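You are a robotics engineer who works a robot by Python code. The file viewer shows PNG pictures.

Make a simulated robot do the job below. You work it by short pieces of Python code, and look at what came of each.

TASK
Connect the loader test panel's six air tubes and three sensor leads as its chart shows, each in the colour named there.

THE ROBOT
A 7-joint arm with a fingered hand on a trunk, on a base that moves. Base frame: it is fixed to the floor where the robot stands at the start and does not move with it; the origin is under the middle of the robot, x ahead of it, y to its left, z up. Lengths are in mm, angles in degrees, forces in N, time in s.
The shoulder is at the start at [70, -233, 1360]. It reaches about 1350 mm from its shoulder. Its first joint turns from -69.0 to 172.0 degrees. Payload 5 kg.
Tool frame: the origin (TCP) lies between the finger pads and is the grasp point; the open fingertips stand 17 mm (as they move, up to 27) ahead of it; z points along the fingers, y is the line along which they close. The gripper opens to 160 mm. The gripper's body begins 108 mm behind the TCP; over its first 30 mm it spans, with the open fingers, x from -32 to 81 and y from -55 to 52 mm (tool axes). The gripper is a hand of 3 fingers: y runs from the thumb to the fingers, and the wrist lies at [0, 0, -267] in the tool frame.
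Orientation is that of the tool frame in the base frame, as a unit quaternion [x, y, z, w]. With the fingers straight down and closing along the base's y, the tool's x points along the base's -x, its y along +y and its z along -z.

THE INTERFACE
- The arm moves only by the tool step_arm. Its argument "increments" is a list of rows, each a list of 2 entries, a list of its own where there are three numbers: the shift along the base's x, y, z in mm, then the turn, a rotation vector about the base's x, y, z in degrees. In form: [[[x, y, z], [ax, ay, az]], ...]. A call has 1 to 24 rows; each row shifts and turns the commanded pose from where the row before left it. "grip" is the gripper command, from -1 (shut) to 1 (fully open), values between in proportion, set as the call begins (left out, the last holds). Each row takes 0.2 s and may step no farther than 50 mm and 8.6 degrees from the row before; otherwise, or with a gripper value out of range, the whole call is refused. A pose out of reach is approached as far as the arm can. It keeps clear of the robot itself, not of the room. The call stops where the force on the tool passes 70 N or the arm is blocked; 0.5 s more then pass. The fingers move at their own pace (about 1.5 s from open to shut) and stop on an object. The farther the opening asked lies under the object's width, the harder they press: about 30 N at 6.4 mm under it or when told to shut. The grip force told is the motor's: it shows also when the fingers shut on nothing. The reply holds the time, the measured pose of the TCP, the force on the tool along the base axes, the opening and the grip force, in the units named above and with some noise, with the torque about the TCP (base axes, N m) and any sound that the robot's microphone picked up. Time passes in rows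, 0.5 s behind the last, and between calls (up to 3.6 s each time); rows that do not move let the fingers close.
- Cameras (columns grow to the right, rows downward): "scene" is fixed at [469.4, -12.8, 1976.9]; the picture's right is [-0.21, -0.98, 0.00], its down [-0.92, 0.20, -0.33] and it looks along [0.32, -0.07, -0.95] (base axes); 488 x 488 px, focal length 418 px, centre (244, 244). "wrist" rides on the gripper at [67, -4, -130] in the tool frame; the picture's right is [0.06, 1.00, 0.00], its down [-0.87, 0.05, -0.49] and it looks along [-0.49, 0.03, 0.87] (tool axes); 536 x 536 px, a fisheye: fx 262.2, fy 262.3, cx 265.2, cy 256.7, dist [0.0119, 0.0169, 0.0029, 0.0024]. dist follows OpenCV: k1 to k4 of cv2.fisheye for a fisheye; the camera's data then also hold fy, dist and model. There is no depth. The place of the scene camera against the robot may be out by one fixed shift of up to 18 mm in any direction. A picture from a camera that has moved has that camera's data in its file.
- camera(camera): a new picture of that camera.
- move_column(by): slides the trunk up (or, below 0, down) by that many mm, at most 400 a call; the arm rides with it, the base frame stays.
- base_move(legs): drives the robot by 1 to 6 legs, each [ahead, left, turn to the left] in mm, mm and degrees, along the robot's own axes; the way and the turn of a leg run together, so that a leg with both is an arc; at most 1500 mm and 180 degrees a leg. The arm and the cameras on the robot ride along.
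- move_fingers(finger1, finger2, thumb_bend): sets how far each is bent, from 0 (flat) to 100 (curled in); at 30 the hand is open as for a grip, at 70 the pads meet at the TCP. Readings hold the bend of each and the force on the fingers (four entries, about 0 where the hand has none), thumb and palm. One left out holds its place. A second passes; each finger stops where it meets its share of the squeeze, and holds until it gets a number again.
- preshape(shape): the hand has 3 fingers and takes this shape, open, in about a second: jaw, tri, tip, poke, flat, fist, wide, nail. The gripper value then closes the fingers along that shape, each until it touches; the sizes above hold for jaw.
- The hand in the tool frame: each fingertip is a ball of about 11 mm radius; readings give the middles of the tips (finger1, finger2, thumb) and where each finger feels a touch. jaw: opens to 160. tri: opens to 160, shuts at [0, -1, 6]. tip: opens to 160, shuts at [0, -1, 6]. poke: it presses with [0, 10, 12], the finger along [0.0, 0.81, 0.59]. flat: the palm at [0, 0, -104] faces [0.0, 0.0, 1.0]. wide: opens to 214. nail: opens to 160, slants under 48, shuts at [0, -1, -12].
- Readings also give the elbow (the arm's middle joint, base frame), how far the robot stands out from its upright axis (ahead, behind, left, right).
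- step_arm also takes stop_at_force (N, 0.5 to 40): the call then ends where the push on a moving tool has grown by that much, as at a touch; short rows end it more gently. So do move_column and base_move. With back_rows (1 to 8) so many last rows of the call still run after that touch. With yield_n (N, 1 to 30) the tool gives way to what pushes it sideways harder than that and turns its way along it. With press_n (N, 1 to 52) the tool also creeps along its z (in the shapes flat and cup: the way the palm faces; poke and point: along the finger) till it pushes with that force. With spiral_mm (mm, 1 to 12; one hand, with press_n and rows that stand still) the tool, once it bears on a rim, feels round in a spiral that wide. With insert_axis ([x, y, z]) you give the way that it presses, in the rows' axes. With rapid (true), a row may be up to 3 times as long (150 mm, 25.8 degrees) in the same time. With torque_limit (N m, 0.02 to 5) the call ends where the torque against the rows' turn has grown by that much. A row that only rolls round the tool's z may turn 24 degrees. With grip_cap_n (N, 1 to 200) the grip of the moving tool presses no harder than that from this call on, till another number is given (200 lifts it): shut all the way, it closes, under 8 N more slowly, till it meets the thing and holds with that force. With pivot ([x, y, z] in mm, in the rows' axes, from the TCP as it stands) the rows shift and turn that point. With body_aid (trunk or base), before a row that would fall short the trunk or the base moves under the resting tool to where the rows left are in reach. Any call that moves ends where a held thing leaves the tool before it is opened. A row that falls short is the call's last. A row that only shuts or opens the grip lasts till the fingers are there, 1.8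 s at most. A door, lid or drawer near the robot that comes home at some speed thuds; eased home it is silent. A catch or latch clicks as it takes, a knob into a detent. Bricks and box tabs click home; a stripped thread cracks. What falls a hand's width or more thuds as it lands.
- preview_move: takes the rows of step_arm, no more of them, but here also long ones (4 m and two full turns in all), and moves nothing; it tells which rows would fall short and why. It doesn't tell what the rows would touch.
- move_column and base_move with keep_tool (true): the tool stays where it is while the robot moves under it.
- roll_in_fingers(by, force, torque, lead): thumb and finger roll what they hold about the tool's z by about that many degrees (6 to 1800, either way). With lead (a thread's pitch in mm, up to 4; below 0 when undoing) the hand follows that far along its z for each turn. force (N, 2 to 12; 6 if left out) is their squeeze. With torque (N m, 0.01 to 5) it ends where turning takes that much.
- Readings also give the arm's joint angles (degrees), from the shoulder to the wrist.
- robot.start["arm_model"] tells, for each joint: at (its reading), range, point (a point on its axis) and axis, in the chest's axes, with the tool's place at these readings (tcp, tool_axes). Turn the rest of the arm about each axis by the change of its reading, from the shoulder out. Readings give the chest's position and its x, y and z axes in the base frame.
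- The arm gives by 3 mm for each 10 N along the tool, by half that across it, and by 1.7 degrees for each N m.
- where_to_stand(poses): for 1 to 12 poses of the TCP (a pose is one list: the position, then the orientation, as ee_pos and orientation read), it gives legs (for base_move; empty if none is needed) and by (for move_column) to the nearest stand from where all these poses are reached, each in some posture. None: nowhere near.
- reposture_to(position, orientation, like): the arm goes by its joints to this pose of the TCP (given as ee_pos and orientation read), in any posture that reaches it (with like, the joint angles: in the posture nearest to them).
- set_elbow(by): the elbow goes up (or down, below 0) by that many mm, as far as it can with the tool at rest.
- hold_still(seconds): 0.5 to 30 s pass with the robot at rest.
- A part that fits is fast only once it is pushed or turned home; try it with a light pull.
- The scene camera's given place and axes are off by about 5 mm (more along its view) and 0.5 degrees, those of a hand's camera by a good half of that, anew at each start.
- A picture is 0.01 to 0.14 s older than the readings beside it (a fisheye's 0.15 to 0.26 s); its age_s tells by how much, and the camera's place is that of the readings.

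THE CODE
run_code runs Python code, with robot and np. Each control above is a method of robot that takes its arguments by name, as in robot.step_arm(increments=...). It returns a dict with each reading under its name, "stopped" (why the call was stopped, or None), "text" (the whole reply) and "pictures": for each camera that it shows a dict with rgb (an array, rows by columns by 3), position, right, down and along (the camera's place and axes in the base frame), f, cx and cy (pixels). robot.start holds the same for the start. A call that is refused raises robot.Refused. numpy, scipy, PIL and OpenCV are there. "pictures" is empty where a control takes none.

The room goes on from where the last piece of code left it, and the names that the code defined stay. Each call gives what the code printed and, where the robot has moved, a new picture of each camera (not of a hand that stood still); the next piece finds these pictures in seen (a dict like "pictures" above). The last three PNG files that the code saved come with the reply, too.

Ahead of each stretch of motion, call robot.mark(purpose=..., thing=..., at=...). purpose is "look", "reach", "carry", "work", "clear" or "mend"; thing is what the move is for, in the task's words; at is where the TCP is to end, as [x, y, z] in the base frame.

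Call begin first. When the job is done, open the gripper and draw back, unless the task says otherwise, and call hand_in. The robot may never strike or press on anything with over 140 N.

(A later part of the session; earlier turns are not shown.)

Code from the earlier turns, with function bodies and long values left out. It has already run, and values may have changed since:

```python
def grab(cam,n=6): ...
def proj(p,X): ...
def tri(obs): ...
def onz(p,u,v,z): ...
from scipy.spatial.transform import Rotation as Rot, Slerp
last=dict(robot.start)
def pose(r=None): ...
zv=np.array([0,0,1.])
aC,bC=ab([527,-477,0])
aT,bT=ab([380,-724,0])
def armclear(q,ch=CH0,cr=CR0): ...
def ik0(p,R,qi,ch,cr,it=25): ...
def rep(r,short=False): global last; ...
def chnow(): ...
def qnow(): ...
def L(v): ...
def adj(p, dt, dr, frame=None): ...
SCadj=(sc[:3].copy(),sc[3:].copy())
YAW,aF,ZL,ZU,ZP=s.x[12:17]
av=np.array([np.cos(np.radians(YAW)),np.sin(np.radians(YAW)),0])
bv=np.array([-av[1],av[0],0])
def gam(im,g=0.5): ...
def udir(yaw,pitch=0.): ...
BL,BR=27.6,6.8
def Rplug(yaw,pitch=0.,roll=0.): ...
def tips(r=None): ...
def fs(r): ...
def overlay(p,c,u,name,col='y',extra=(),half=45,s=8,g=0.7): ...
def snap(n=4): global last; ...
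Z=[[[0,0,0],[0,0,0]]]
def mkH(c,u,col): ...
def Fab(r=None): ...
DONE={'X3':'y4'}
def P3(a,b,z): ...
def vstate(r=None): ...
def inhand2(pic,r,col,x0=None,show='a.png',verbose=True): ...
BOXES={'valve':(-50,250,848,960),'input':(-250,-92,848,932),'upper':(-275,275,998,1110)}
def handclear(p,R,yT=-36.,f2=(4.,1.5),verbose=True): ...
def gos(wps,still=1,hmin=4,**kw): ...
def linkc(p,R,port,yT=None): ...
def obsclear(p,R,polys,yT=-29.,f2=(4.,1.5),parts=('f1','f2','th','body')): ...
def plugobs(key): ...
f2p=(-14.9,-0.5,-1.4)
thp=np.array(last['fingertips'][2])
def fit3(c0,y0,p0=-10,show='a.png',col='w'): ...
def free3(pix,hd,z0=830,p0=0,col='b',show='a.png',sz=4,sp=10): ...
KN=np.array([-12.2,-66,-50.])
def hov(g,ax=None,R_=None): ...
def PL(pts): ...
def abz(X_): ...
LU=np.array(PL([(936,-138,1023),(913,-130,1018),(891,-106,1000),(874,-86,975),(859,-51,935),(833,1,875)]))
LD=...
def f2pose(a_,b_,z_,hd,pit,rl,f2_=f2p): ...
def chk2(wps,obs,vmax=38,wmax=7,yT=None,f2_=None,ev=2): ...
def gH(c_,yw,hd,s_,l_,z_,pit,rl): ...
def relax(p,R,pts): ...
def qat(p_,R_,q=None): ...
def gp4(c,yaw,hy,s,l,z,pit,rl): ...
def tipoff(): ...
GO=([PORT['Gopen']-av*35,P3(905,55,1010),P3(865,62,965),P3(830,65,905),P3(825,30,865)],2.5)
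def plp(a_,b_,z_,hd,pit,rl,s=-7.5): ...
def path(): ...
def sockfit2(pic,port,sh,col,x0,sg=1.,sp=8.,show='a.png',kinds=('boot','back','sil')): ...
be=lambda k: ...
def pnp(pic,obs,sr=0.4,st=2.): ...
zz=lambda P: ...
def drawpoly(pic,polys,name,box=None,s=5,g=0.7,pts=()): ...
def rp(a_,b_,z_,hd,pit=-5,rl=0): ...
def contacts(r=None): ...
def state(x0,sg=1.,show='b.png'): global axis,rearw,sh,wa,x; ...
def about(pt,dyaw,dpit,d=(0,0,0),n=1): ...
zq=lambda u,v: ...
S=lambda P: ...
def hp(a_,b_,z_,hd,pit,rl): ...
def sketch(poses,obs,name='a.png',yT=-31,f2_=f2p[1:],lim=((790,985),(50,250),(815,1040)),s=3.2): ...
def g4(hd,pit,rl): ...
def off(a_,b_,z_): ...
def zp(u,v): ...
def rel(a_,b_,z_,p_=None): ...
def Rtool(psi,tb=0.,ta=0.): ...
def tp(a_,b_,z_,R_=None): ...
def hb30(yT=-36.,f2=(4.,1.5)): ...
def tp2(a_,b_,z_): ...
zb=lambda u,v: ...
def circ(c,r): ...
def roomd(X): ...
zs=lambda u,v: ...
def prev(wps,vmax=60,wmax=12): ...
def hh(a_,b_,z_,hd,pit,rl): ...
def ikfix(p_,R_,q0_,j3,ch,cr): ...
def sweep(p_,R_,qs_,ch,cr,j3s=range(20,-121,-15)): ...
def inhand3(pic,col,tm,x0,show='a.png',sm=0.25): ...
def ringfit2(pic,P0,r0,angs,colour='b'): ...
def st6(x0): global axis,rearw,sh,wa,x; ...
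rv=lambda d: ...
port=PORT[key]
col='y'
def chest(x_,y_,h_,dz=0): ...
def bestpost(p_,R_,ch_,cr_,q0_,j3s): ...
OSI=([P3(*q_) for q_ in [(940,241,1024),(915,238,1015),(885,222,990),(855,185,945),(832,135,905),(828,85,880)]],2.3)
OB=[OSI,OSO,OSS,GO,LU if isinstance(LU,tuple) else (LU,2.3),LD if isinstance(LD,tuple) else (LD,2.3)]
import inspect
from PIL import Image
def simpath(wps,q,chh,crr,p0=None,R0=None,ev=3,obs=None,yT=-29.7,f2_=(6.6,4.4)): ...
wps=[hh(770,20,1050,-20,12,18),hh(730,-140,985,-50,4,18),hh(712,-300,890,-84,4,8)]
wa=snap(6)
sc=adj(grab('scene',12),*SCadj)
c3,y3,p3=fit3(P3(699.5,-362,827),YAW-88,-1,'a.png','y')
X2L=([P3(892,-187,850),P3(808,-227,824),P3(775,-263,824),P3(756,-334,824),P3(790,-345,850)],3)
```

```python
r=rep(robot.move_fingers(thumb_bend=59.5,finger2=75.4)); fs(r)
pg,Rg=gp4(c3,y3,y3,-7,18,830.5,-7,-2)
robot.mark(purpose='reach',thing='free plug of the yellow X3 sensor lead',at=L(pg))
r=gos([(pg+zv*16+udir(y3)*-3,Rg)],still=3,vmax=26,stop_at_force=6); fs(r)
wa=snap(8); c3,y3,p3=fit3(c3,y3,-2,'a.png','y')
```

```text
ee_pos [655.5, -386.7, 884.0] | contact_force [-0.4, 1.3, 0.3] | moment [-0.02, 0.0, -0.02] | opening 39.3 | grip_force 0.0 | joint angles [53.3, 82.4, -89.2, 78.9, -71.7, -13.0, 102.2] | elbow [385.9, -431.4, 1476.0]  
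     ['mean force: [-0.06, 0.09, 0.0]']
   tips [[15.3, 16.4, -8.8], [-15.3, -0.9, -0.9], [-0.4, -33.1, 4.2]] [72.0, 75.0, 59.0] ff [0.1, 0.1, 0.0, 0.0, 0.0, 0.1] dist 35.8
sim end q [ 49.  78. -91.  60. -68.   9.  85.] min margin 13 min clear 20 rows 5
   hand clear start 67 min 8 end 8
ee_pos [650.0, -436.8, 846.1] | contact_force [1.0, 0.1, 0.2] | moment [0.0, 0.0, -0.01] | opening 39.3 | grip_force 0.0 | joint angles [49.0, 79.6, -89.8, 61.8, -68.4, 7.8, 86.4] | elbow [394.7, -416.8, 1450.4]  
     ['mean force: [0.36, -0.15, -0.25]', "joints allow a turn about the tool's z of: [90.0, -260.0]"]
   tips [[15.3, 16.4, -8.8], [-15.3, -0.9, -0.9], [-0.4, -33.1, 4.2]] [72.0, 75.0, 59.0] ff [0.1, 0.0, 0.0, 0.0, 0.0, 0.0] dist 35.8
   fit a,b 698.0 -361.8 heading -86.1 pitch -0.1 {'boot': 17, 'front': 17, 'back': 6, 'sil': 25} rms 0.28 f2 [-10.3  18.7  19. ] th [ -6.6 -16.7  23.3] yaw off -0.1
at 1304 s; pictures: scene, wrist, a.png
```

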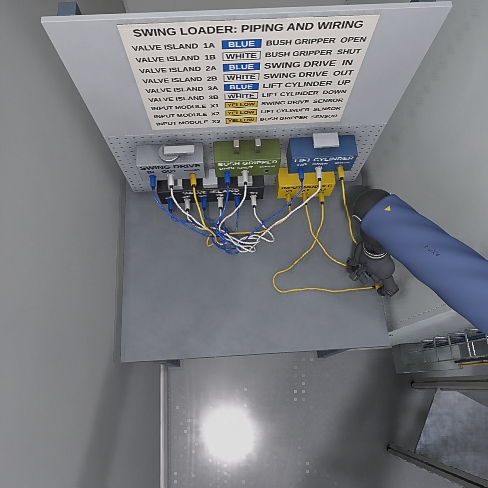

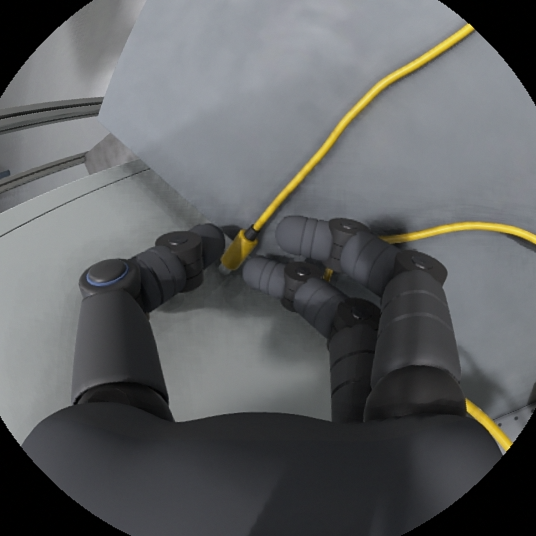

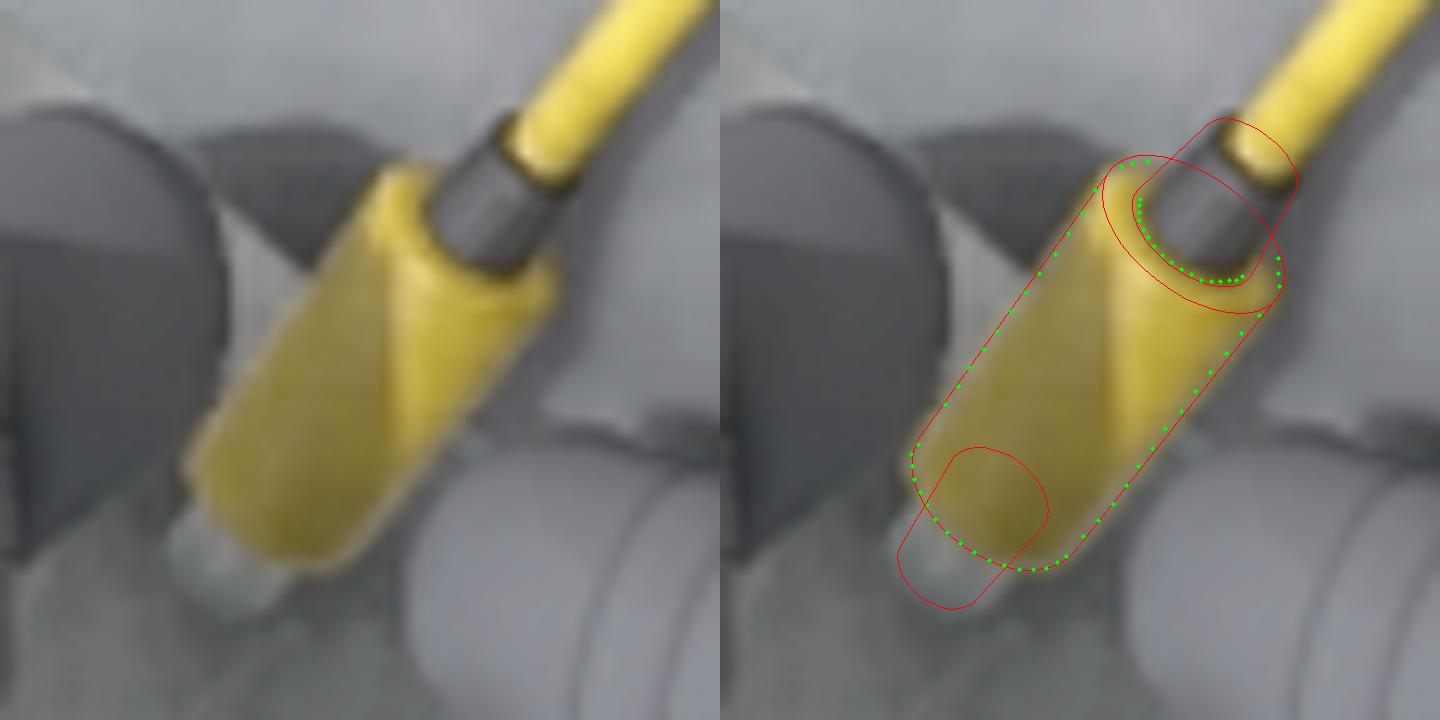

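```python
pg,Rg=gp4(c3,y3,y3,-7,18,830.5,-7,-2)
handclear(pg,Rg,-33,(-0.9,-0.9)); q,e,_=ik0(pg,Rg,qnow(),*chnow()); print('arm clear',armclear(q,*chnow()))
r=gos([(pg+zv*6,Rg),(pg,Rg)],still=3,vmax=8,hmin=0,stop_at_force=3); fs(r); Fab(r); print(r.get('touch'))
wa=snap(8); c3,y3,p3=fit3(c3,y3,-1,'a.png','y'); print(abz(tips()[1]),abz(tips()[2]))
```

```text
hand clear {'f1': 56.2, 'f2': 20.3, 'th': 2.2, 'body': 20.9}
arm clear 21.156774783579266
sim end q [ 48.  77. -91.  58. -67.   9.  85.] min margin 16 min clear 18 rows 5
   hand clear start 6 min 2 end 2
ee_pos [648.8, -440.9, 829.5] | contact_force [0.3, -0.1, 0.3] | moment [0.01, 0.0, -0.01] | opening 39.3 | grip_force 0.0 | joint angles [47.6, 78.5, -90.1, 60.1, -66.9, 8.5, 86.0] | elbow [396.7, -409.1, 1442.3]  
     ['mean force: [0.08, 0.09, 0.38]', "joints allow a turn about the tool's z of: [90.0, -270.0]"]
   tips [[15.3, 16.4, -8.8], [-15.3, -0.9, -0.9], [-0.4, -33.1, 4.2]] [72.0, 75.0, 59.0] ff [0.0, 0.0, 0.1, 0.1, 0.1, 0.1] dist 35.8
   F mean a,b,z [0.1 0.1 0.4] now [ 0.3 -0.1  0.3]
None
   fit a,b 699.6 -361.0 heading -86.6 pitch -0.9 {'boot': 17, 'front': 17, 'back': 5, 'sil': 21} rms 0.39 f2 [-5.5 17.9  2.7] th [ -1.5 -17.5   7.1] yaw off 0.5
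[ 717.1 -354.5  830.3] [ 682.1 -360.7  834.6]
at 1306 s; pictures: scene, wrist, a.png
```

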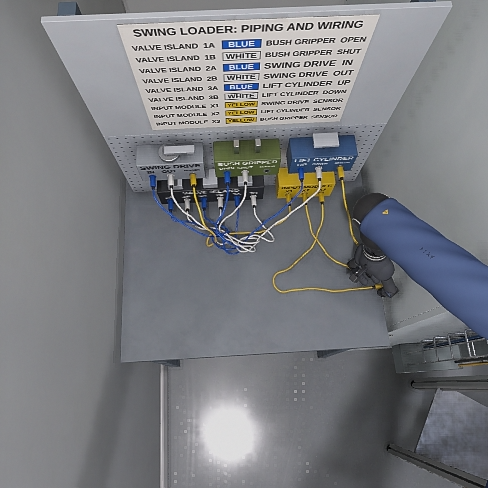

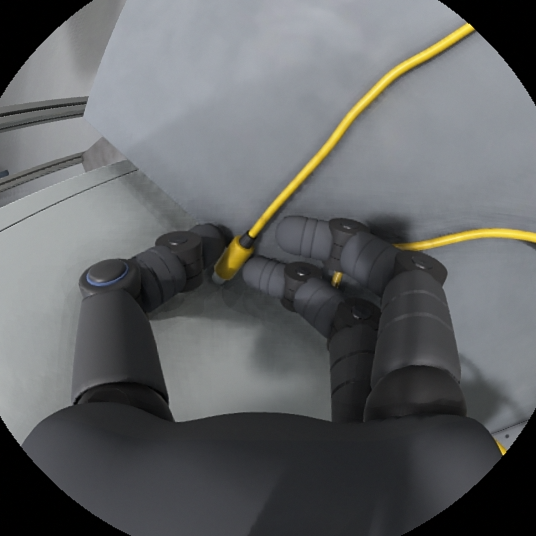

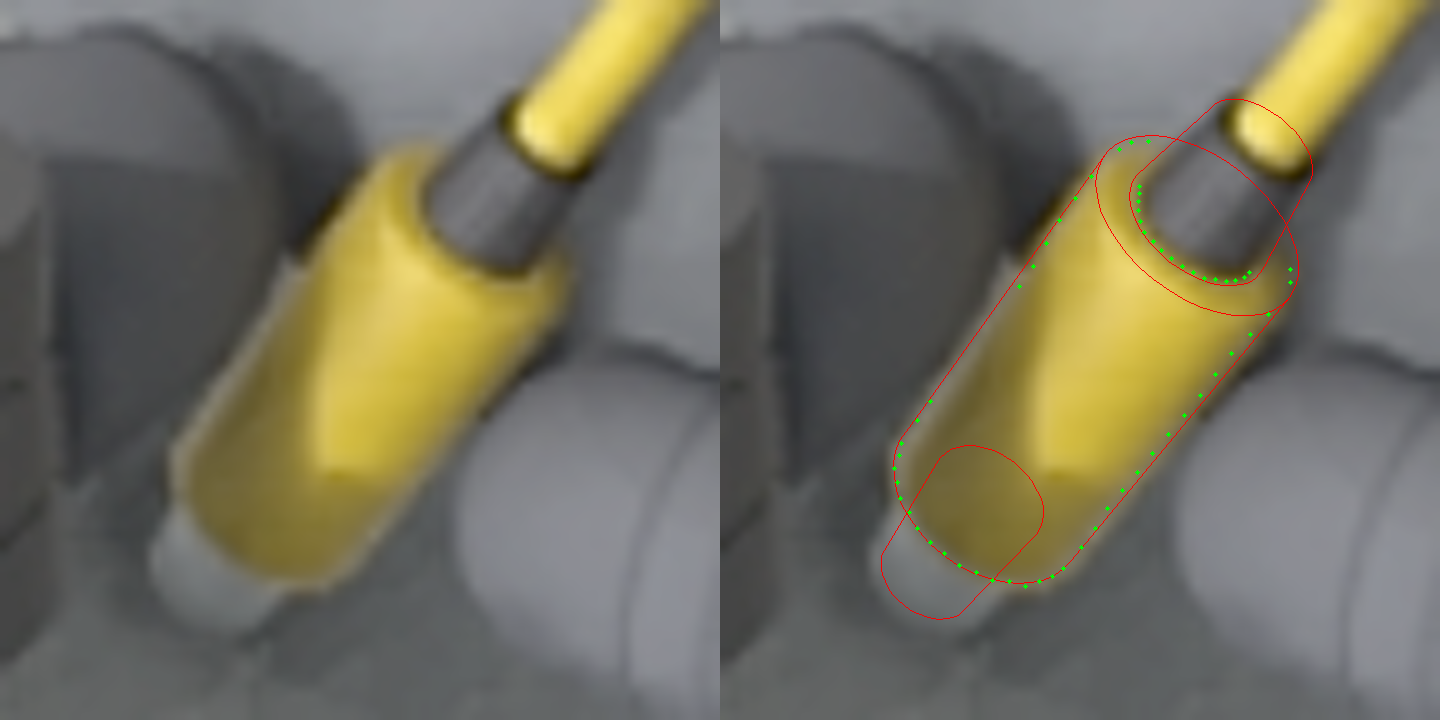

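```python
d=-udir(y3)*0.25-zv*1.0
r=rep(robot.step_arm(increments=[[L(d),[0,0,0]]]*5+Z*2,stop_at_force=1.5)); fs(r); Fab(r); print(r.get('touch'))
wa=snap(8); 
xx=free3(proj(wa,c3),y3-YAW,z0=tips()[1][2]-3.5,p0=-1,col='y',sz=2,sp=3); print(abz(tips()[1]),abz(tips()[2]),abz(tips()[0]))
```

```text
ee_pos [648.6, -440.9, 828.0] | contact_force [-0.2, 0.3, 0.5] | moment [-0.01, -0.01, -0.01] | opening 39.0 | grip_force 0.5 | joint angles [47.5, 78.5, -90.0, 60.1, -66.8, 8.5, 86.1] | elbow [396.7, -409.1, 1442.3] | STOP stopped in row 3: the force on the tool changed by as much as was asked; the commanded pose now lies on the row's line, as far along as the tool got
     ['touch: [-, [-14.7, 3.5, 8.5], -]', "joints allow a turn about the tool's z of: [90.0, -260.0]", "stopped in row 3: the force on the tool changed by as much as was asked; the commanded pose now lies on the row's line, as far along as the tool got"]
   tips [[15.6, 16.2, -9.8], [-14.8, -0.1, -2.0], [-0.4, -33.1, 4.2]] [72.0, 75.0, 59.0] ff [0.0, 1.0, 0.1, 0.0, 0.1, 0.0] dist 36.5
   F mean a,b,z [-0.2  0.3  0.5] now [-0.2  0.3  0.5]
[None, [-14.7, 3.5, 8.5], None]
   fit a,b,z 699.2 -365.1 822.9 heading -86.4 pitch 1.7 {'boot': 17, 'front': 17, 'back': 6, 'sil': 26} rms 0.25 sd [0.1 0.8 0.9 0.3 0.8] f2 [-10.6  18.1   7.4] th [ -5.5 -17.9  10.8] yaw off 0.2
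[ 716.6 -353.1  829.9] [ 681.  -360.4  833.5] [ 713.7 -317.9  830.9]
at 1307 s; pictures: scene, wrist, a.png
```

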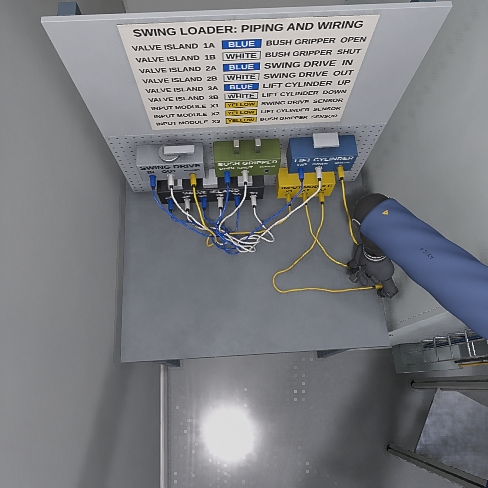

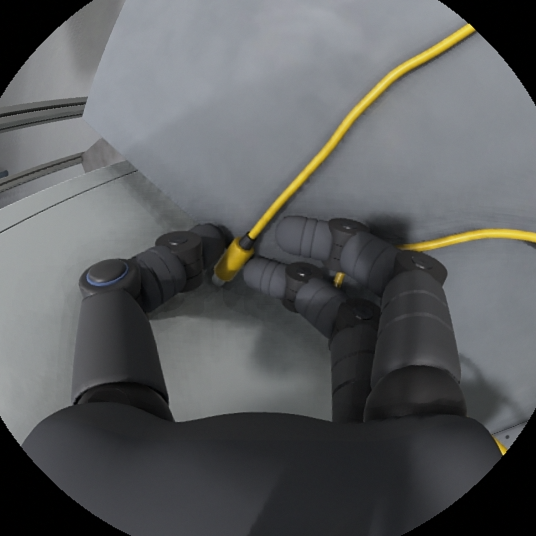

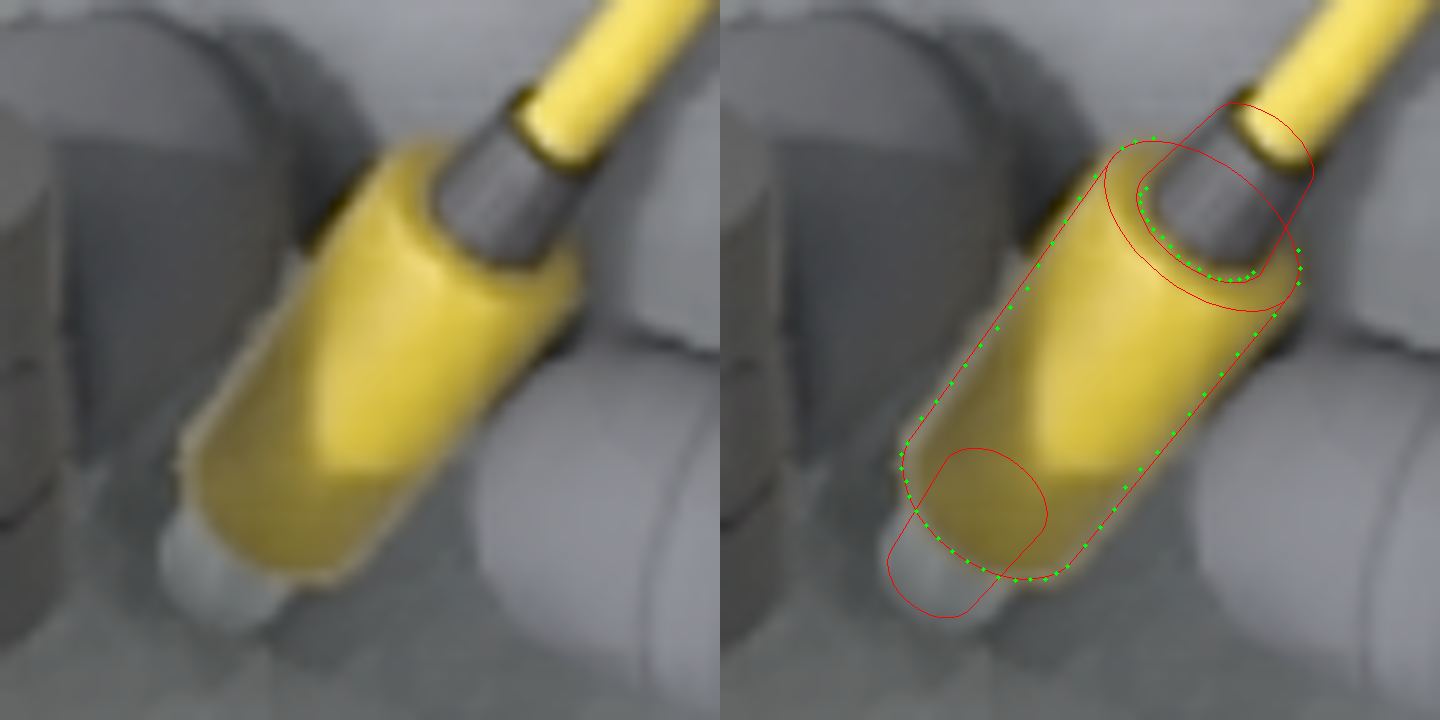

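```python
c3,y3,p3=fit3(c3,y3,-1,'a.png','y')
r=rep(robot.move_fingers(thumb_bend=63,finger2=76.3)); fs(r); vstate()
r=rep(robot.move_fingers(thumb_bend=65.5,finger2=78)); fs(r); Fab(r); vstate()
wa=snap(8); overlay(wa,c3,udir(y3),'a.png','y')
```

```text
fit a,b 699.0 -360.9 heading -86.5 pitch -1.0 {'boot': 17, 'front': 17, 'back': 6, 'sil': 24} rms 0.39 f2 [-6.8 18.   2.3] th [ -1.7 -18.    6. ] yaw off 0.3
ee_pos [649.1, -440.2, 828.7] | contact_force [-0.1, 0.3, 2.5] | moment [-0.02, 0.08, 0.0] | opening 31.2 | grip_force 10.5 | joint angles [47.7, 78.3, -90.0, 59.7, -67.3, 8.5, 85.5] | elbow [398.5, -410.8, 1440.7]  
     ['mean force: [-0.27, -0.26, 1.65]', 'touch: [-, [-10.1, -5.0, 3.8], [-2.8, -18.2, 6.3]]']
   tips [[15.6, 16.2, -9.8], [-15.4, 0.2, -1.3], [0.3, -24.7, 4.5]] [72.0, 75.0, 64.0] ff [0.0, 10.0, 0.0, 0.0, 11.7, 0.0] dist 30.0
   dist 30.0  f2 touch offset [ 5.3 -5.2  5.1] 9.0  thumb offset [-3.1  6.5  1.8]
ee_pos [649.6, -441.4, 831.5] | contact_force [-2.2, 0.8, 6.3] | moment [-0.06, 0.21, 0.0] | opening 30.9 | grip_force 17.1 | joint angles [47.8, 78.2, -90.1, 59.3, -67.7, 8.6, 85.3] | elbow [400.4, -405.7, 1440.3]  
     ['mean force: [-0.49, 0.14, 4.83]', 'touch: [-, [-8.8, -3.9, 7.5], [-1.6, -20.3, 11.2]]']
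   tips [[15.6, 16.2, -9.8], [-15.2, 1.6, -0.8], [-0.1, -23.7, 6.2]] [72.0, 75.0, 65.0] ff [0.0, 14.2, 0.1, 0.1, 20.4, 0.0] dist 30.3
   F mean a,b,z [-0.5  0.1  4.8] now [-2.3  0.5  6.3]
   dist 30.3  f2 touch offset [ 6.4 -5.5  8.3] 11.8  thumb offset [-1.5  3.4  5. ]
at 1309 s; pictures: scene, wrist, a.png
```

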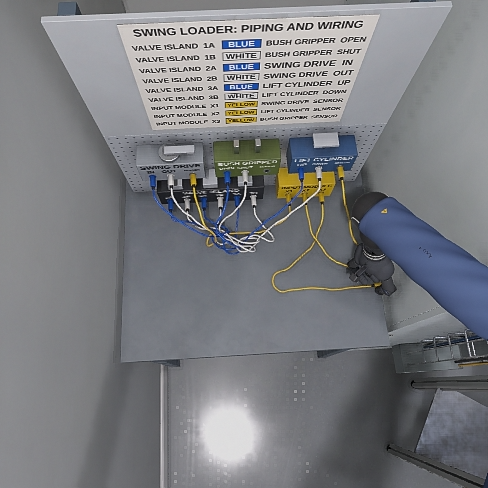

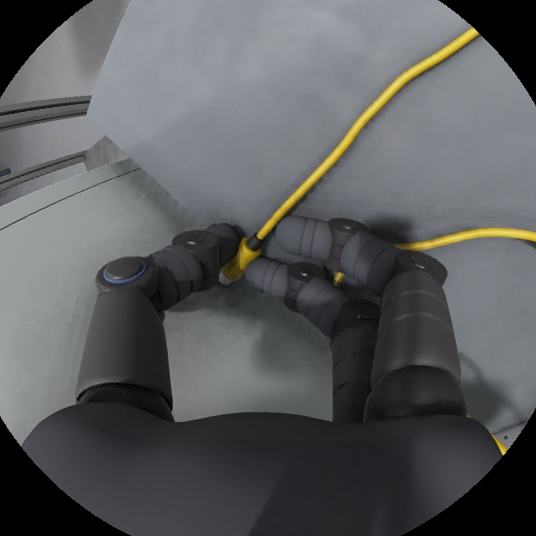

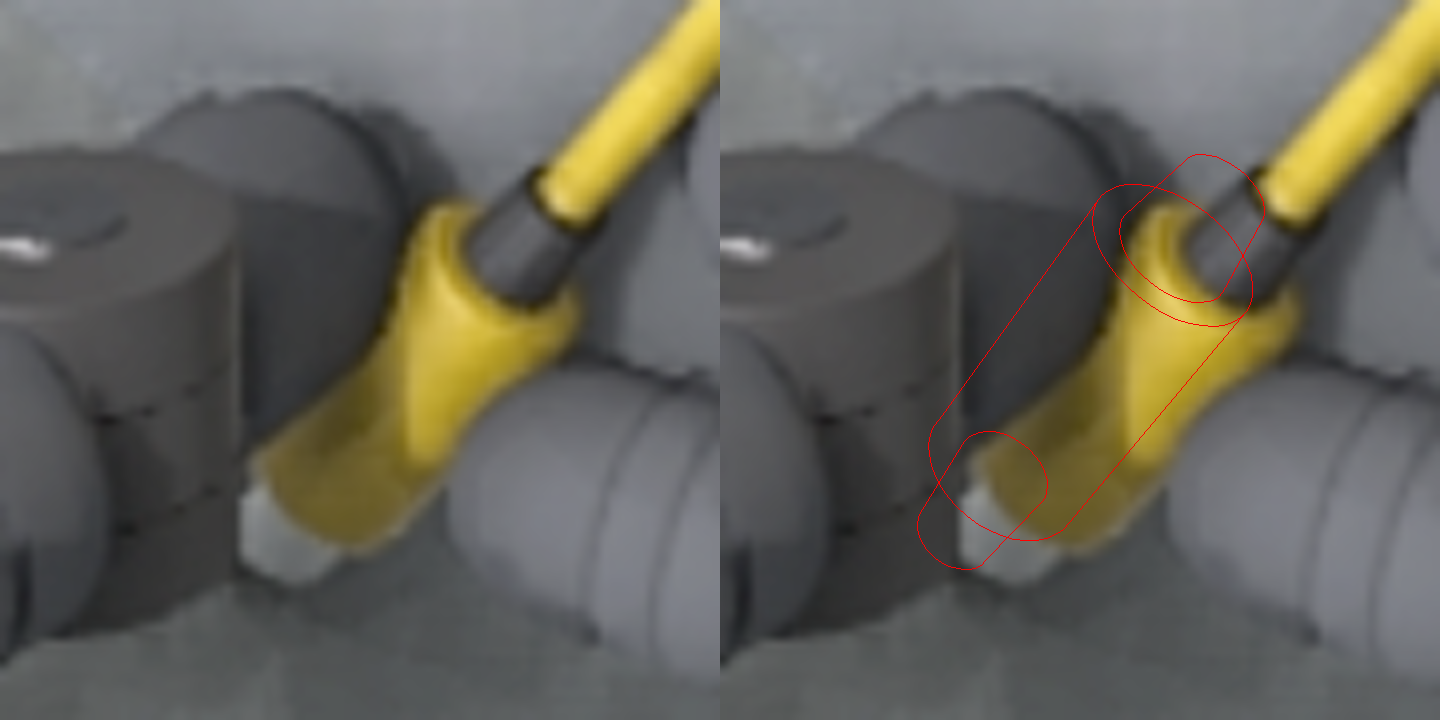

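```python
robot.mark(purpose='carry',thing='yellow X3 sensor lead to BUSH GRIPPER SENSOR',at=L(port-av*20))
r=rep(robot.step_arm(increments=[[L(zv*3),[0,0,0]],[L(zv*4+bv*1),[0,0,0]],[L(zv*3+bv*4),[0,0,0]]]+Z*3)); fs(r); Fab(r); vstate()
wa=snap(8); c_,u_,xh=inhand2(wa,last,col)
```

```text
ee_pos [649.8, -436.3, 837.7] | contact_force [1.2, -0.6, 0.7] | moment [0.02, -0.01, -0.02] | opening 30.0 | grip_force 15.2 | joint angles [48.2, 79.0, -89.6, 61.0, -68.0, 7.9, 86.0] | elbow [396.7, -412.5, 1444.0]  
     ['mean force: [0.16, -0.16, -0.31]', 'touch: [-, [-9.4, -3.6, 8.3], [-4.6, -15.0, 6.3]]', "joints allow a turn about the tool's z of: [90.0, -260.0]"]
   tips [[15.6, 16.2, -9.8], [-15.5, 2.3, -1.0], [-0.9, -23.1, 6.8]] [72.0, 74.0, 66.0] ff [0.1, 15.1, 0.0, 0.0, 14.4, 0.0] dist 30.3
   F mean a,b,z [ 0.2 -0.1 -0.3] now [ 1.3 -0.4  0.7]
   dist 30.3  f2 touch offset [ 6.1 -5.9  9.3] 12.6  thumb offset [-3.7  8.1 -0.5]
inhand c [-12.72 -12.15   9.5 ] phi,tilt [31.84 12.62] sd [0.64 0.11 1.02 0.39 0.72] dT 15.6 d2 16.5 dM 1.0 s_T -18.5 s_2 -21.2 tip [-33.28 -24.91  14.92] {'boot': 17, 'front': 15, 'back': 6, 'sil': 8} rms 0.39
at 1311 s; pictures: scene, wrist, a.png
```

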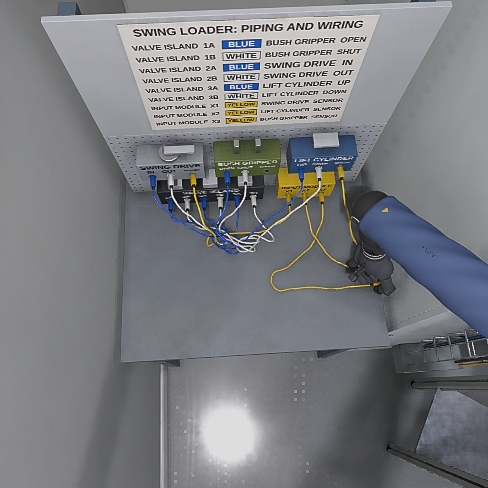

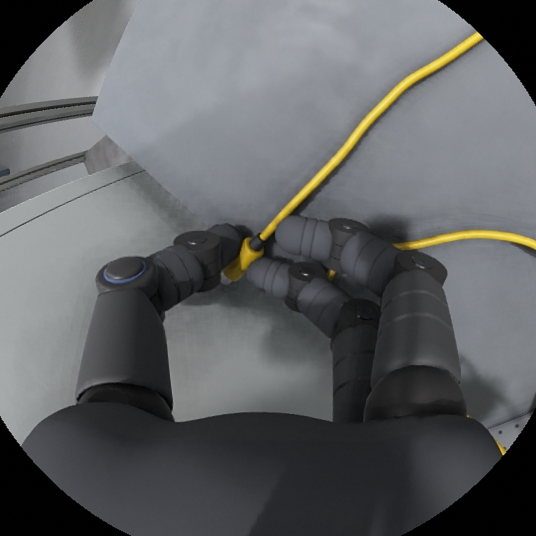

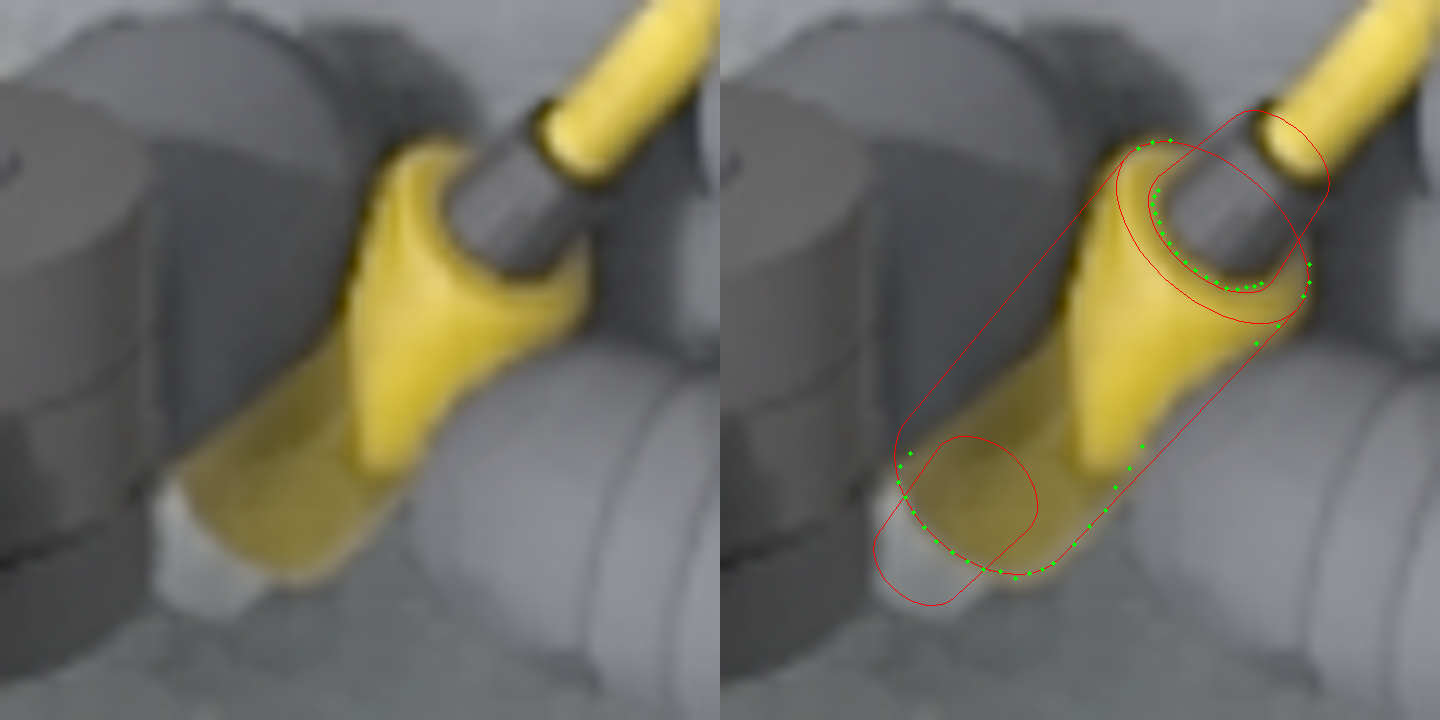

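```python
H=mkH(c_,u_,col)
print({k:[abz(p_).round().tolist() for p_ in v[0]] for k,v in dict(GO=GO,LU=LU,LD=LD).items()})
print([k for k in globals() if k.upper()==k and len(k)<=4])
print(DONE.keys()); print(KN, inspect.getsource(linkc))
sc=adj(grab('scene',10),*SCadj)
GSH=([P3(939,5,1023),P3(905,3,1010),P3(870,-8,960),P3(840,-25,890)],3)
drawpoly(sc,[GO[0],LU[0],LD[0],GSH[0]],'s.png',box=(190,150,370,310),s=7,g=0.8)
for ROLL in (0,6,12,18,24):
    R2=Rplug(YAW,1,ROLL)@H['F'].T; p_,R_=hov(-11)
    yT=-23; f2_=(2.3,-1)
    q,e,_=ik0(p_,R_,np.array([68,72,-84,97,-60,-46,38.]),*chnow())
    print(ROLL,q.round(),'hc',handclear(p_,R_,yT,f2_,False),'link %.1f'%linkc(p_,R_,port),obsclear(p_,R_,[GSH,GO,LU,LD,*plugobs('Gshut'),*plugobs('Gopen'),*plugobs('Lup')],yT,f2_),'KN %.1f'%((port-(p_+R_@KN))@av))
```

```text
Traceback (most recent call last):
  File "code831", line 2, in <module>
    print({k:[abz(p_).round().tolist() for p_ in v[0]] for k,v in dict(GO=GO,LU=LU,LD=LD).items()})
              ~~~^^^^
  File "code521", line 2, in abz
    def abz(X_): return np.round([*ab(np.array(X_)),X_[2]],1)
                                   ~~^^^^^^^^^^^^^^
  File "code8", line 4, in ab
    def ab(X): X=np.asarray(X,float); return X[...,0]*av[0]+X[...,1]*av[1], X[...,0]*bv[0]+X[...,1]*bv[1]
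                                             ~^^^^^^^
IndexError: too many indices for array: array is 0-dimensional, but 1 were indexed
at 1311 s; pictures: none, as the robot has not moved
```

```python
print([type(o) for o in (GO,LU,LD,OSI)], [len(o) for o in OB])
print([[abz(p_).round().tolist() for p_ in o[0]] for o in OB[3:]])
oGO,oLU,oLD=OB[3:]
print(DONE.keys()); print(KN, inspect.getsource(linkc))
sc=adj(grab('scene',10),*SCadj)
GSH=([P3(939,5,1023),P3(905,3,1010),P3(870,-8,960),P3(840,-25,890)],3)
drawpoly(sc,[oGO[0],oLU[0],oLD[0],GSH[0]],'s.png',box=(190,150,370,310),s=7,g=0.8)
for ROLL in (0,6,12,18,24):
    R2=Rplug(YAW,1,ROLL)@H['F'].T; p_,R_=hov(-11)
    yT=-23; f2_=(2.3,-1)
    q,e,_=ik0(p_,R_,np.array([68,72,-84,97,-60,-46,38.]),*chnow())
    print(ROLL,q.round(),'hc',handclear(p_,R_,yT,f2_,False),'link %.1f'%linkc(p_,R_,port),obsclear(p_,R_,[GSH,oGO,oLU,oLD,*plugobs('Gshut'),*plugobs('Gopen'),*plugobs('Lup')],yT,f2_),'KN %.1f'%((port-(p_+R_@KN))@av))
```

```text
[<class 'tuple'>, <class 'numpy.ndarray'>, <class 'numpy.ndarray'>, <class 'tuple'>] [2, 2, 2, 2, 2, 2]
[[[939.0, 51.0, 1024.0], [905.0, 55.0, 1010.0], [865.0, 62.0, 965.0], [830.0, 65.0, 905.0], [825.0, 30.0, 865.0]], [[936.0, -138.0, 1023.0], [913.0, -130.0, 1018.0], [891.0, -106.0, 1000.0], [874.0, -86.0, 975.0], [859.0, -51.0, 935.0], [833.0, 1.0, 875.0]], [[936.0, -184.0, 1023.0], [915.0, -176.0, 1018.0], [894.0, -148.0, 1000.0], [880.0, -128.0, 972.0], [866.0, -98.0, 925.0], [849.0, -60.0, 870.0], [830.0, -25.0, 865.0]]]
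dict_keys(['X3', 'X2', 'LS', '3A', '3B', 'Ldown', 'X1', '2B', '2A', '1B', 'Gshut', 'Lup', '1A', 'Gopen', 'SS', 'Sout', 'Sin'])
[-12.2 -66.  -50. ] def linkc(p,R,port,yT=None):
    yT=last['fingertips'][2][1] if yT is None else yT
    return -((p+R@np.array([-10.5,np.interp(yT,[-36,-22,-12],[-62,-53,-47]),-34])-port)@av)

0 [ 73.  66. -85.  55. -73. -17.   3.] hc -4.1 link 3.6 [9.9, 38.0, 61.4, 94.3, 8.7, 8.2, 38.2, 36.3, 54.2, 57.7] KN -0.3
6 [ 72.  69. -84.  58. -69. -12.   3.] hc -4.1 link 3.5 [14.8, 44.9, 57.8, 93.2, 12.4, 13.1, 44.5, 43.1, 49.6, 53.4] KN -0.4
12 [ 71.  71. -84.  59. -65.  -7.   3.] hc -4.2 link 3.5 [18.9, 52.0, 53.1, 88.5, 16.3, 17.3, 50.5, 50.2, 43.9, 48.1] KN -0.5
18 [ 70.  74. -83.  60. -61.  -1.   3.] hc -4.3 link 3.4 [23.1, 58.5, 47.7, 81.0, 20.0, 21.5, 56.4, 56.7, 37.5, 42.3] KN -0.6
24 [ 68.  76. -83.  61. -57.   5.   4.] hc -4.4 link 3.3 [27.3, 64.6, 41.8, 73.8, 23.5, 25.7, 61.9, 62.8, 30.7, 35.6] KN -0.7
at 1311 s; pictures: s.png
```

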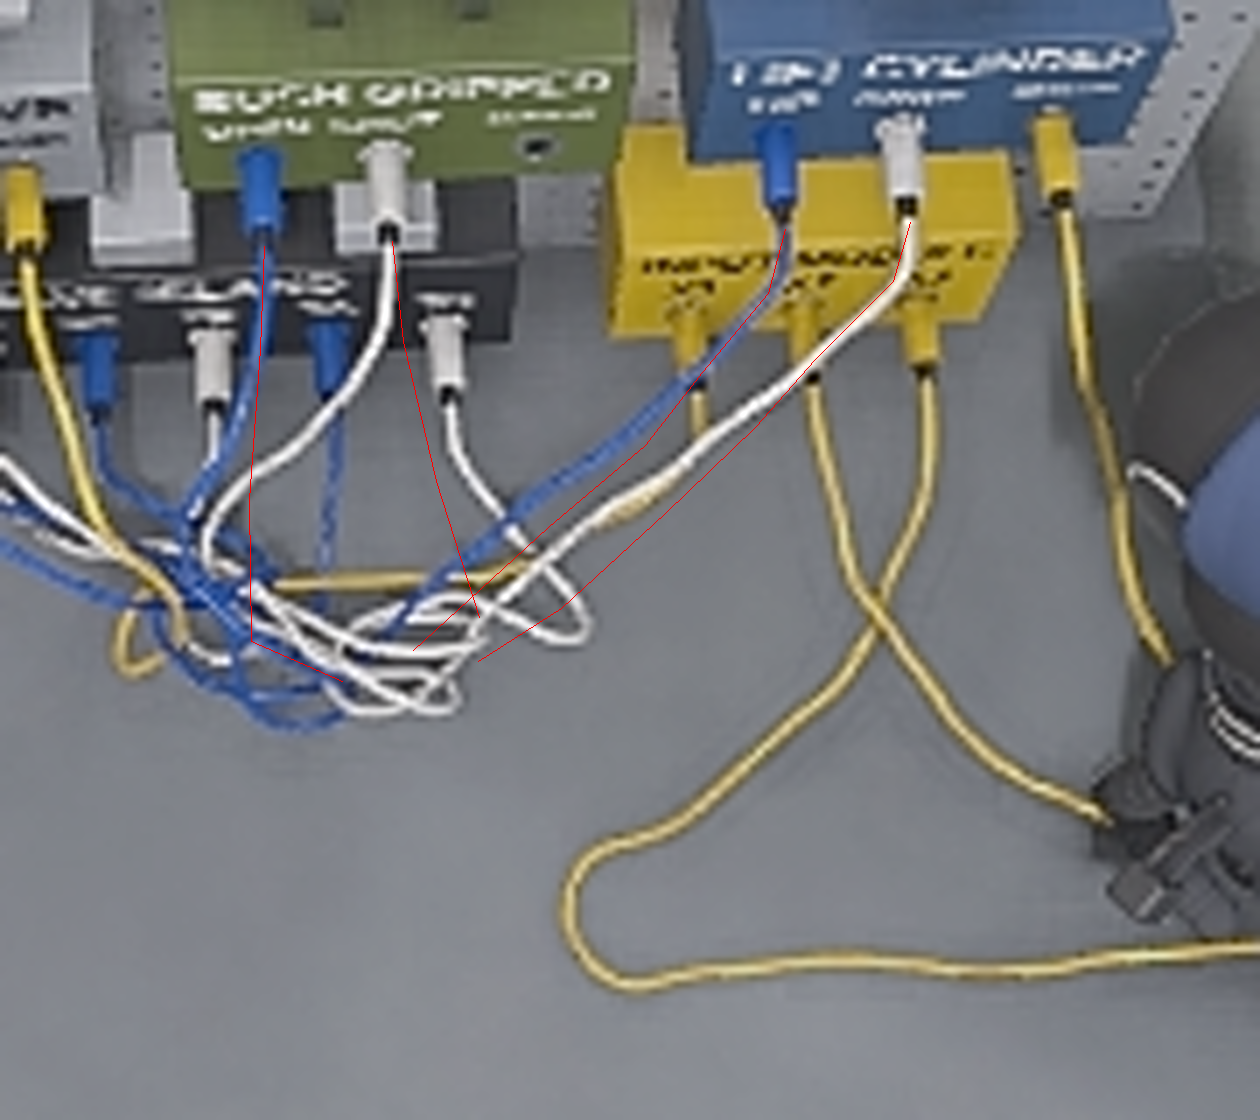

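```python
print(BOXES)
p,R=pose(); uw=R@H['u']; print('held heading %.1f pitch %.1f'%(np.degrees(np.arctan2(uw@bv,uw@av)),np.degrees(np.arcsin(uw[2]))),abz(p+R@H['c']))
Fw=R@H['F']; print('roll',np.degrees(np.arcsin(Fw[2,1])))
W=plp(700,-305,846,-86,0,4)
print(np.degrees(Rot.from_matrix(W[1]@R.T).magnitude()))
r=gos([W],still=0,vmax=22,hmin=0,stop_at_force=None) if False else gos([W],still=0,vmax=22,hmin=0); fs(r); vstate()
r=rep(robot.move_fingers(thumb_bend=65.5,finger2=79)); fs(r); vstate()
wa=snap(8); c_,u_,xh=inhand2(wa,last,col,xh)
```

```text
{'valve': (-50, 250, 848, 960), 'input': (-250, -92, 848, 932), 'upper': (-275, 275, 1001, 1110)}
held heading -88.4 pitch -0.6 [ 703.8 -354.5  832.5]
roll -2.578116922741648
7.018813383742875
sim end q [ 49.  82. -88.  72. -64.  -0.  92.] min margin 16 min clear 21 rows 5
   hand clear start 11 min 17 end 52
ee_pos [650.6, -392.9, 851.3] | contact_force [-0.3, -0.7, 0.5] | moment [0.01, 0.01, -0.01] | opening 29.9 | grip_force 15.3 | joint angles [48.3, 82.9, -87.7, 73.7, -63.9, -0.7, 93.2] | elbow [381.5, -436.8, 1471.2]  
     ['touch: [-, [-10.4, -3.1, 8.1], [-4.7, -14.6, 6.2]]', "joints allow a turn about the tool's z of: [80.0, -260.0]"]
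   tips [[15.6, 16.2, -9.8], [-15.5, 2.3, -1.0], [-0.9, -23.1, 6.8]] [72.0, 74.0, 66.0] ff [0.0, 15.6, 0.1, 0.0, 14.5, 0.0] dist 30.3
   dist 30.3  f2 touch offset [ 5.1 -5.4  9.1] 11.7  thumb offset [-3.8  8.5 -0.6]
ee_pos [650.3, -392.8, 851.5] | contact_force [0.0, 0.2, 0.6] | moment [0.01, 0.01, -0.05] | opening 29.3 | grip_force 13.0 | joint angles [48.3, 82.9, -87.7, 73.7, -63.9, -0.7, 93.2] | elbow [381.5, -436.8, 1471.2]  
     ['mean force: [0.06, -0.09, -0.22]', 'touch: [-, [-10.2, -2.8, 6.8], [-5.0, -14.8, 3.5]]']
   tips [[15.6, 16.2, -9.8], [-15.6, 2.7, -1.5], [-0.5, -22.8, 4.9]] [72.0, 75.0, 64.0] ff [0.0, 13.0, 0.0, 0.0, 12.3, 0.0] dist 30.3
   dist 30.3  f2 touch offset [ 5.4 -5.5  8.3] 11.3  thumb offset [-4.5  8.  -1.4]
inhand c [-13.78 -13.58   8.85] phi,tilt [31.56 10.97] sd [0.69 0.12 1.07 0.39 0.77] dT 15.0 d2 17.3 dM 2.3 s_T -20.9 s_2 -22.6 tip [-34.53 -26.32  13.57] {'boot': 17, 'front': 14, 'back': 6, 'sil': 13} rms 0.48
at 1313 s; pictures: scene, wrist, a.png
```

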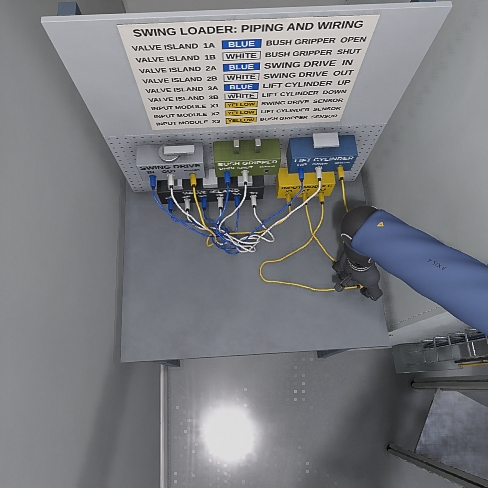

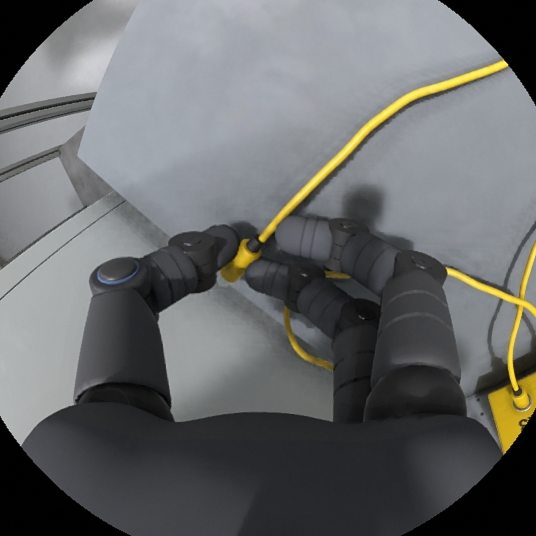

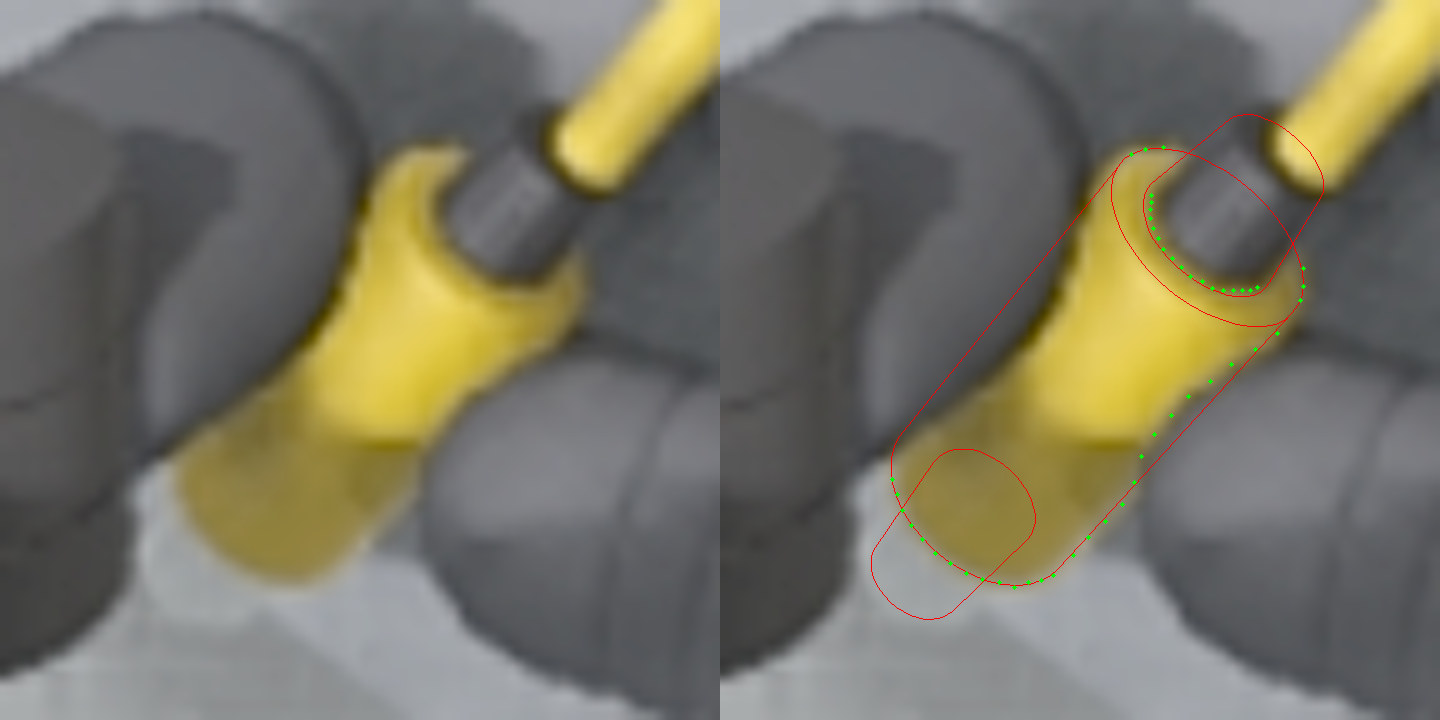

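```python
r=rep(robot.move_fingers(thumb_bend=66,finger2=79)); fs(r); vstate()
wa=snap(8); c_,u_,xh=inhand2(wa,last,col,xh)
t=last['touch']; tm=(np.array(t[1],float)+np.array(t[2],float))/2
c_3,u_3,xh3=inhand3(wa,col,tm,xh,'b.png')
```

```text
ee_pos [650.3, -392.7, 851.5] | contact_force [-0.4, 0.6, -0.2] | moment [0.01, -0.01, -0.02] | opening 26.7 | grip_force 16.9 | joint angles [48.3, 82.9, -87.7, 73.7, -63.9, -0.7, 93.2] | elbow [381.5, -436.8, 1471.2]  
     ['mean force: [-0.02, 0.28, -0.19]', 'touch: [-, [-10.0, 0.3, 7.5], [-4.2, -10.4, 5.8]]']
   tips [[14.9, 16.7, -8.4], [-14.5, 6.2, -1.8], [-0.3, -18.9, 5.3]] [71.0, 73.0, 68.0] ff [0.0, 17.1, 0.1, 0.0, 17.1, 0.1] dist 29.7
   dist 29.7  f2 touch offset [ 4.5 -5.9  9.3] 11.9  thumb offset [-3.9  8.5  0.5]
inhand c [-13.55 -11.63  10.55] phi,tilt [27.16 10.94] sd [2.07 0.19 3.2  0.82 2.06] dT 13.0 d2 19.5 dM 3.6 s_T -23.1 s_2 -23.3 tip [-35.21 -22.75  15.26] {'boot': 9, 'front': 13, 'back': 3, 'sil': 13} rms 0.47
inhand3 c [-12.66 -11.58   9.22] phi,tilt [27.03 11.73] sd [0.19 0.09 0.26 0.49 0.49] pinch ahead of rear 5.5 dM 3.4 tip [-34.29 -22.62  14.26] {'boot': 9, 'front': 13, 'back': 3, 'sil': 13} rms 0.46
at 1314 s; pictures: scene, wrist, a.png, b.png
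```

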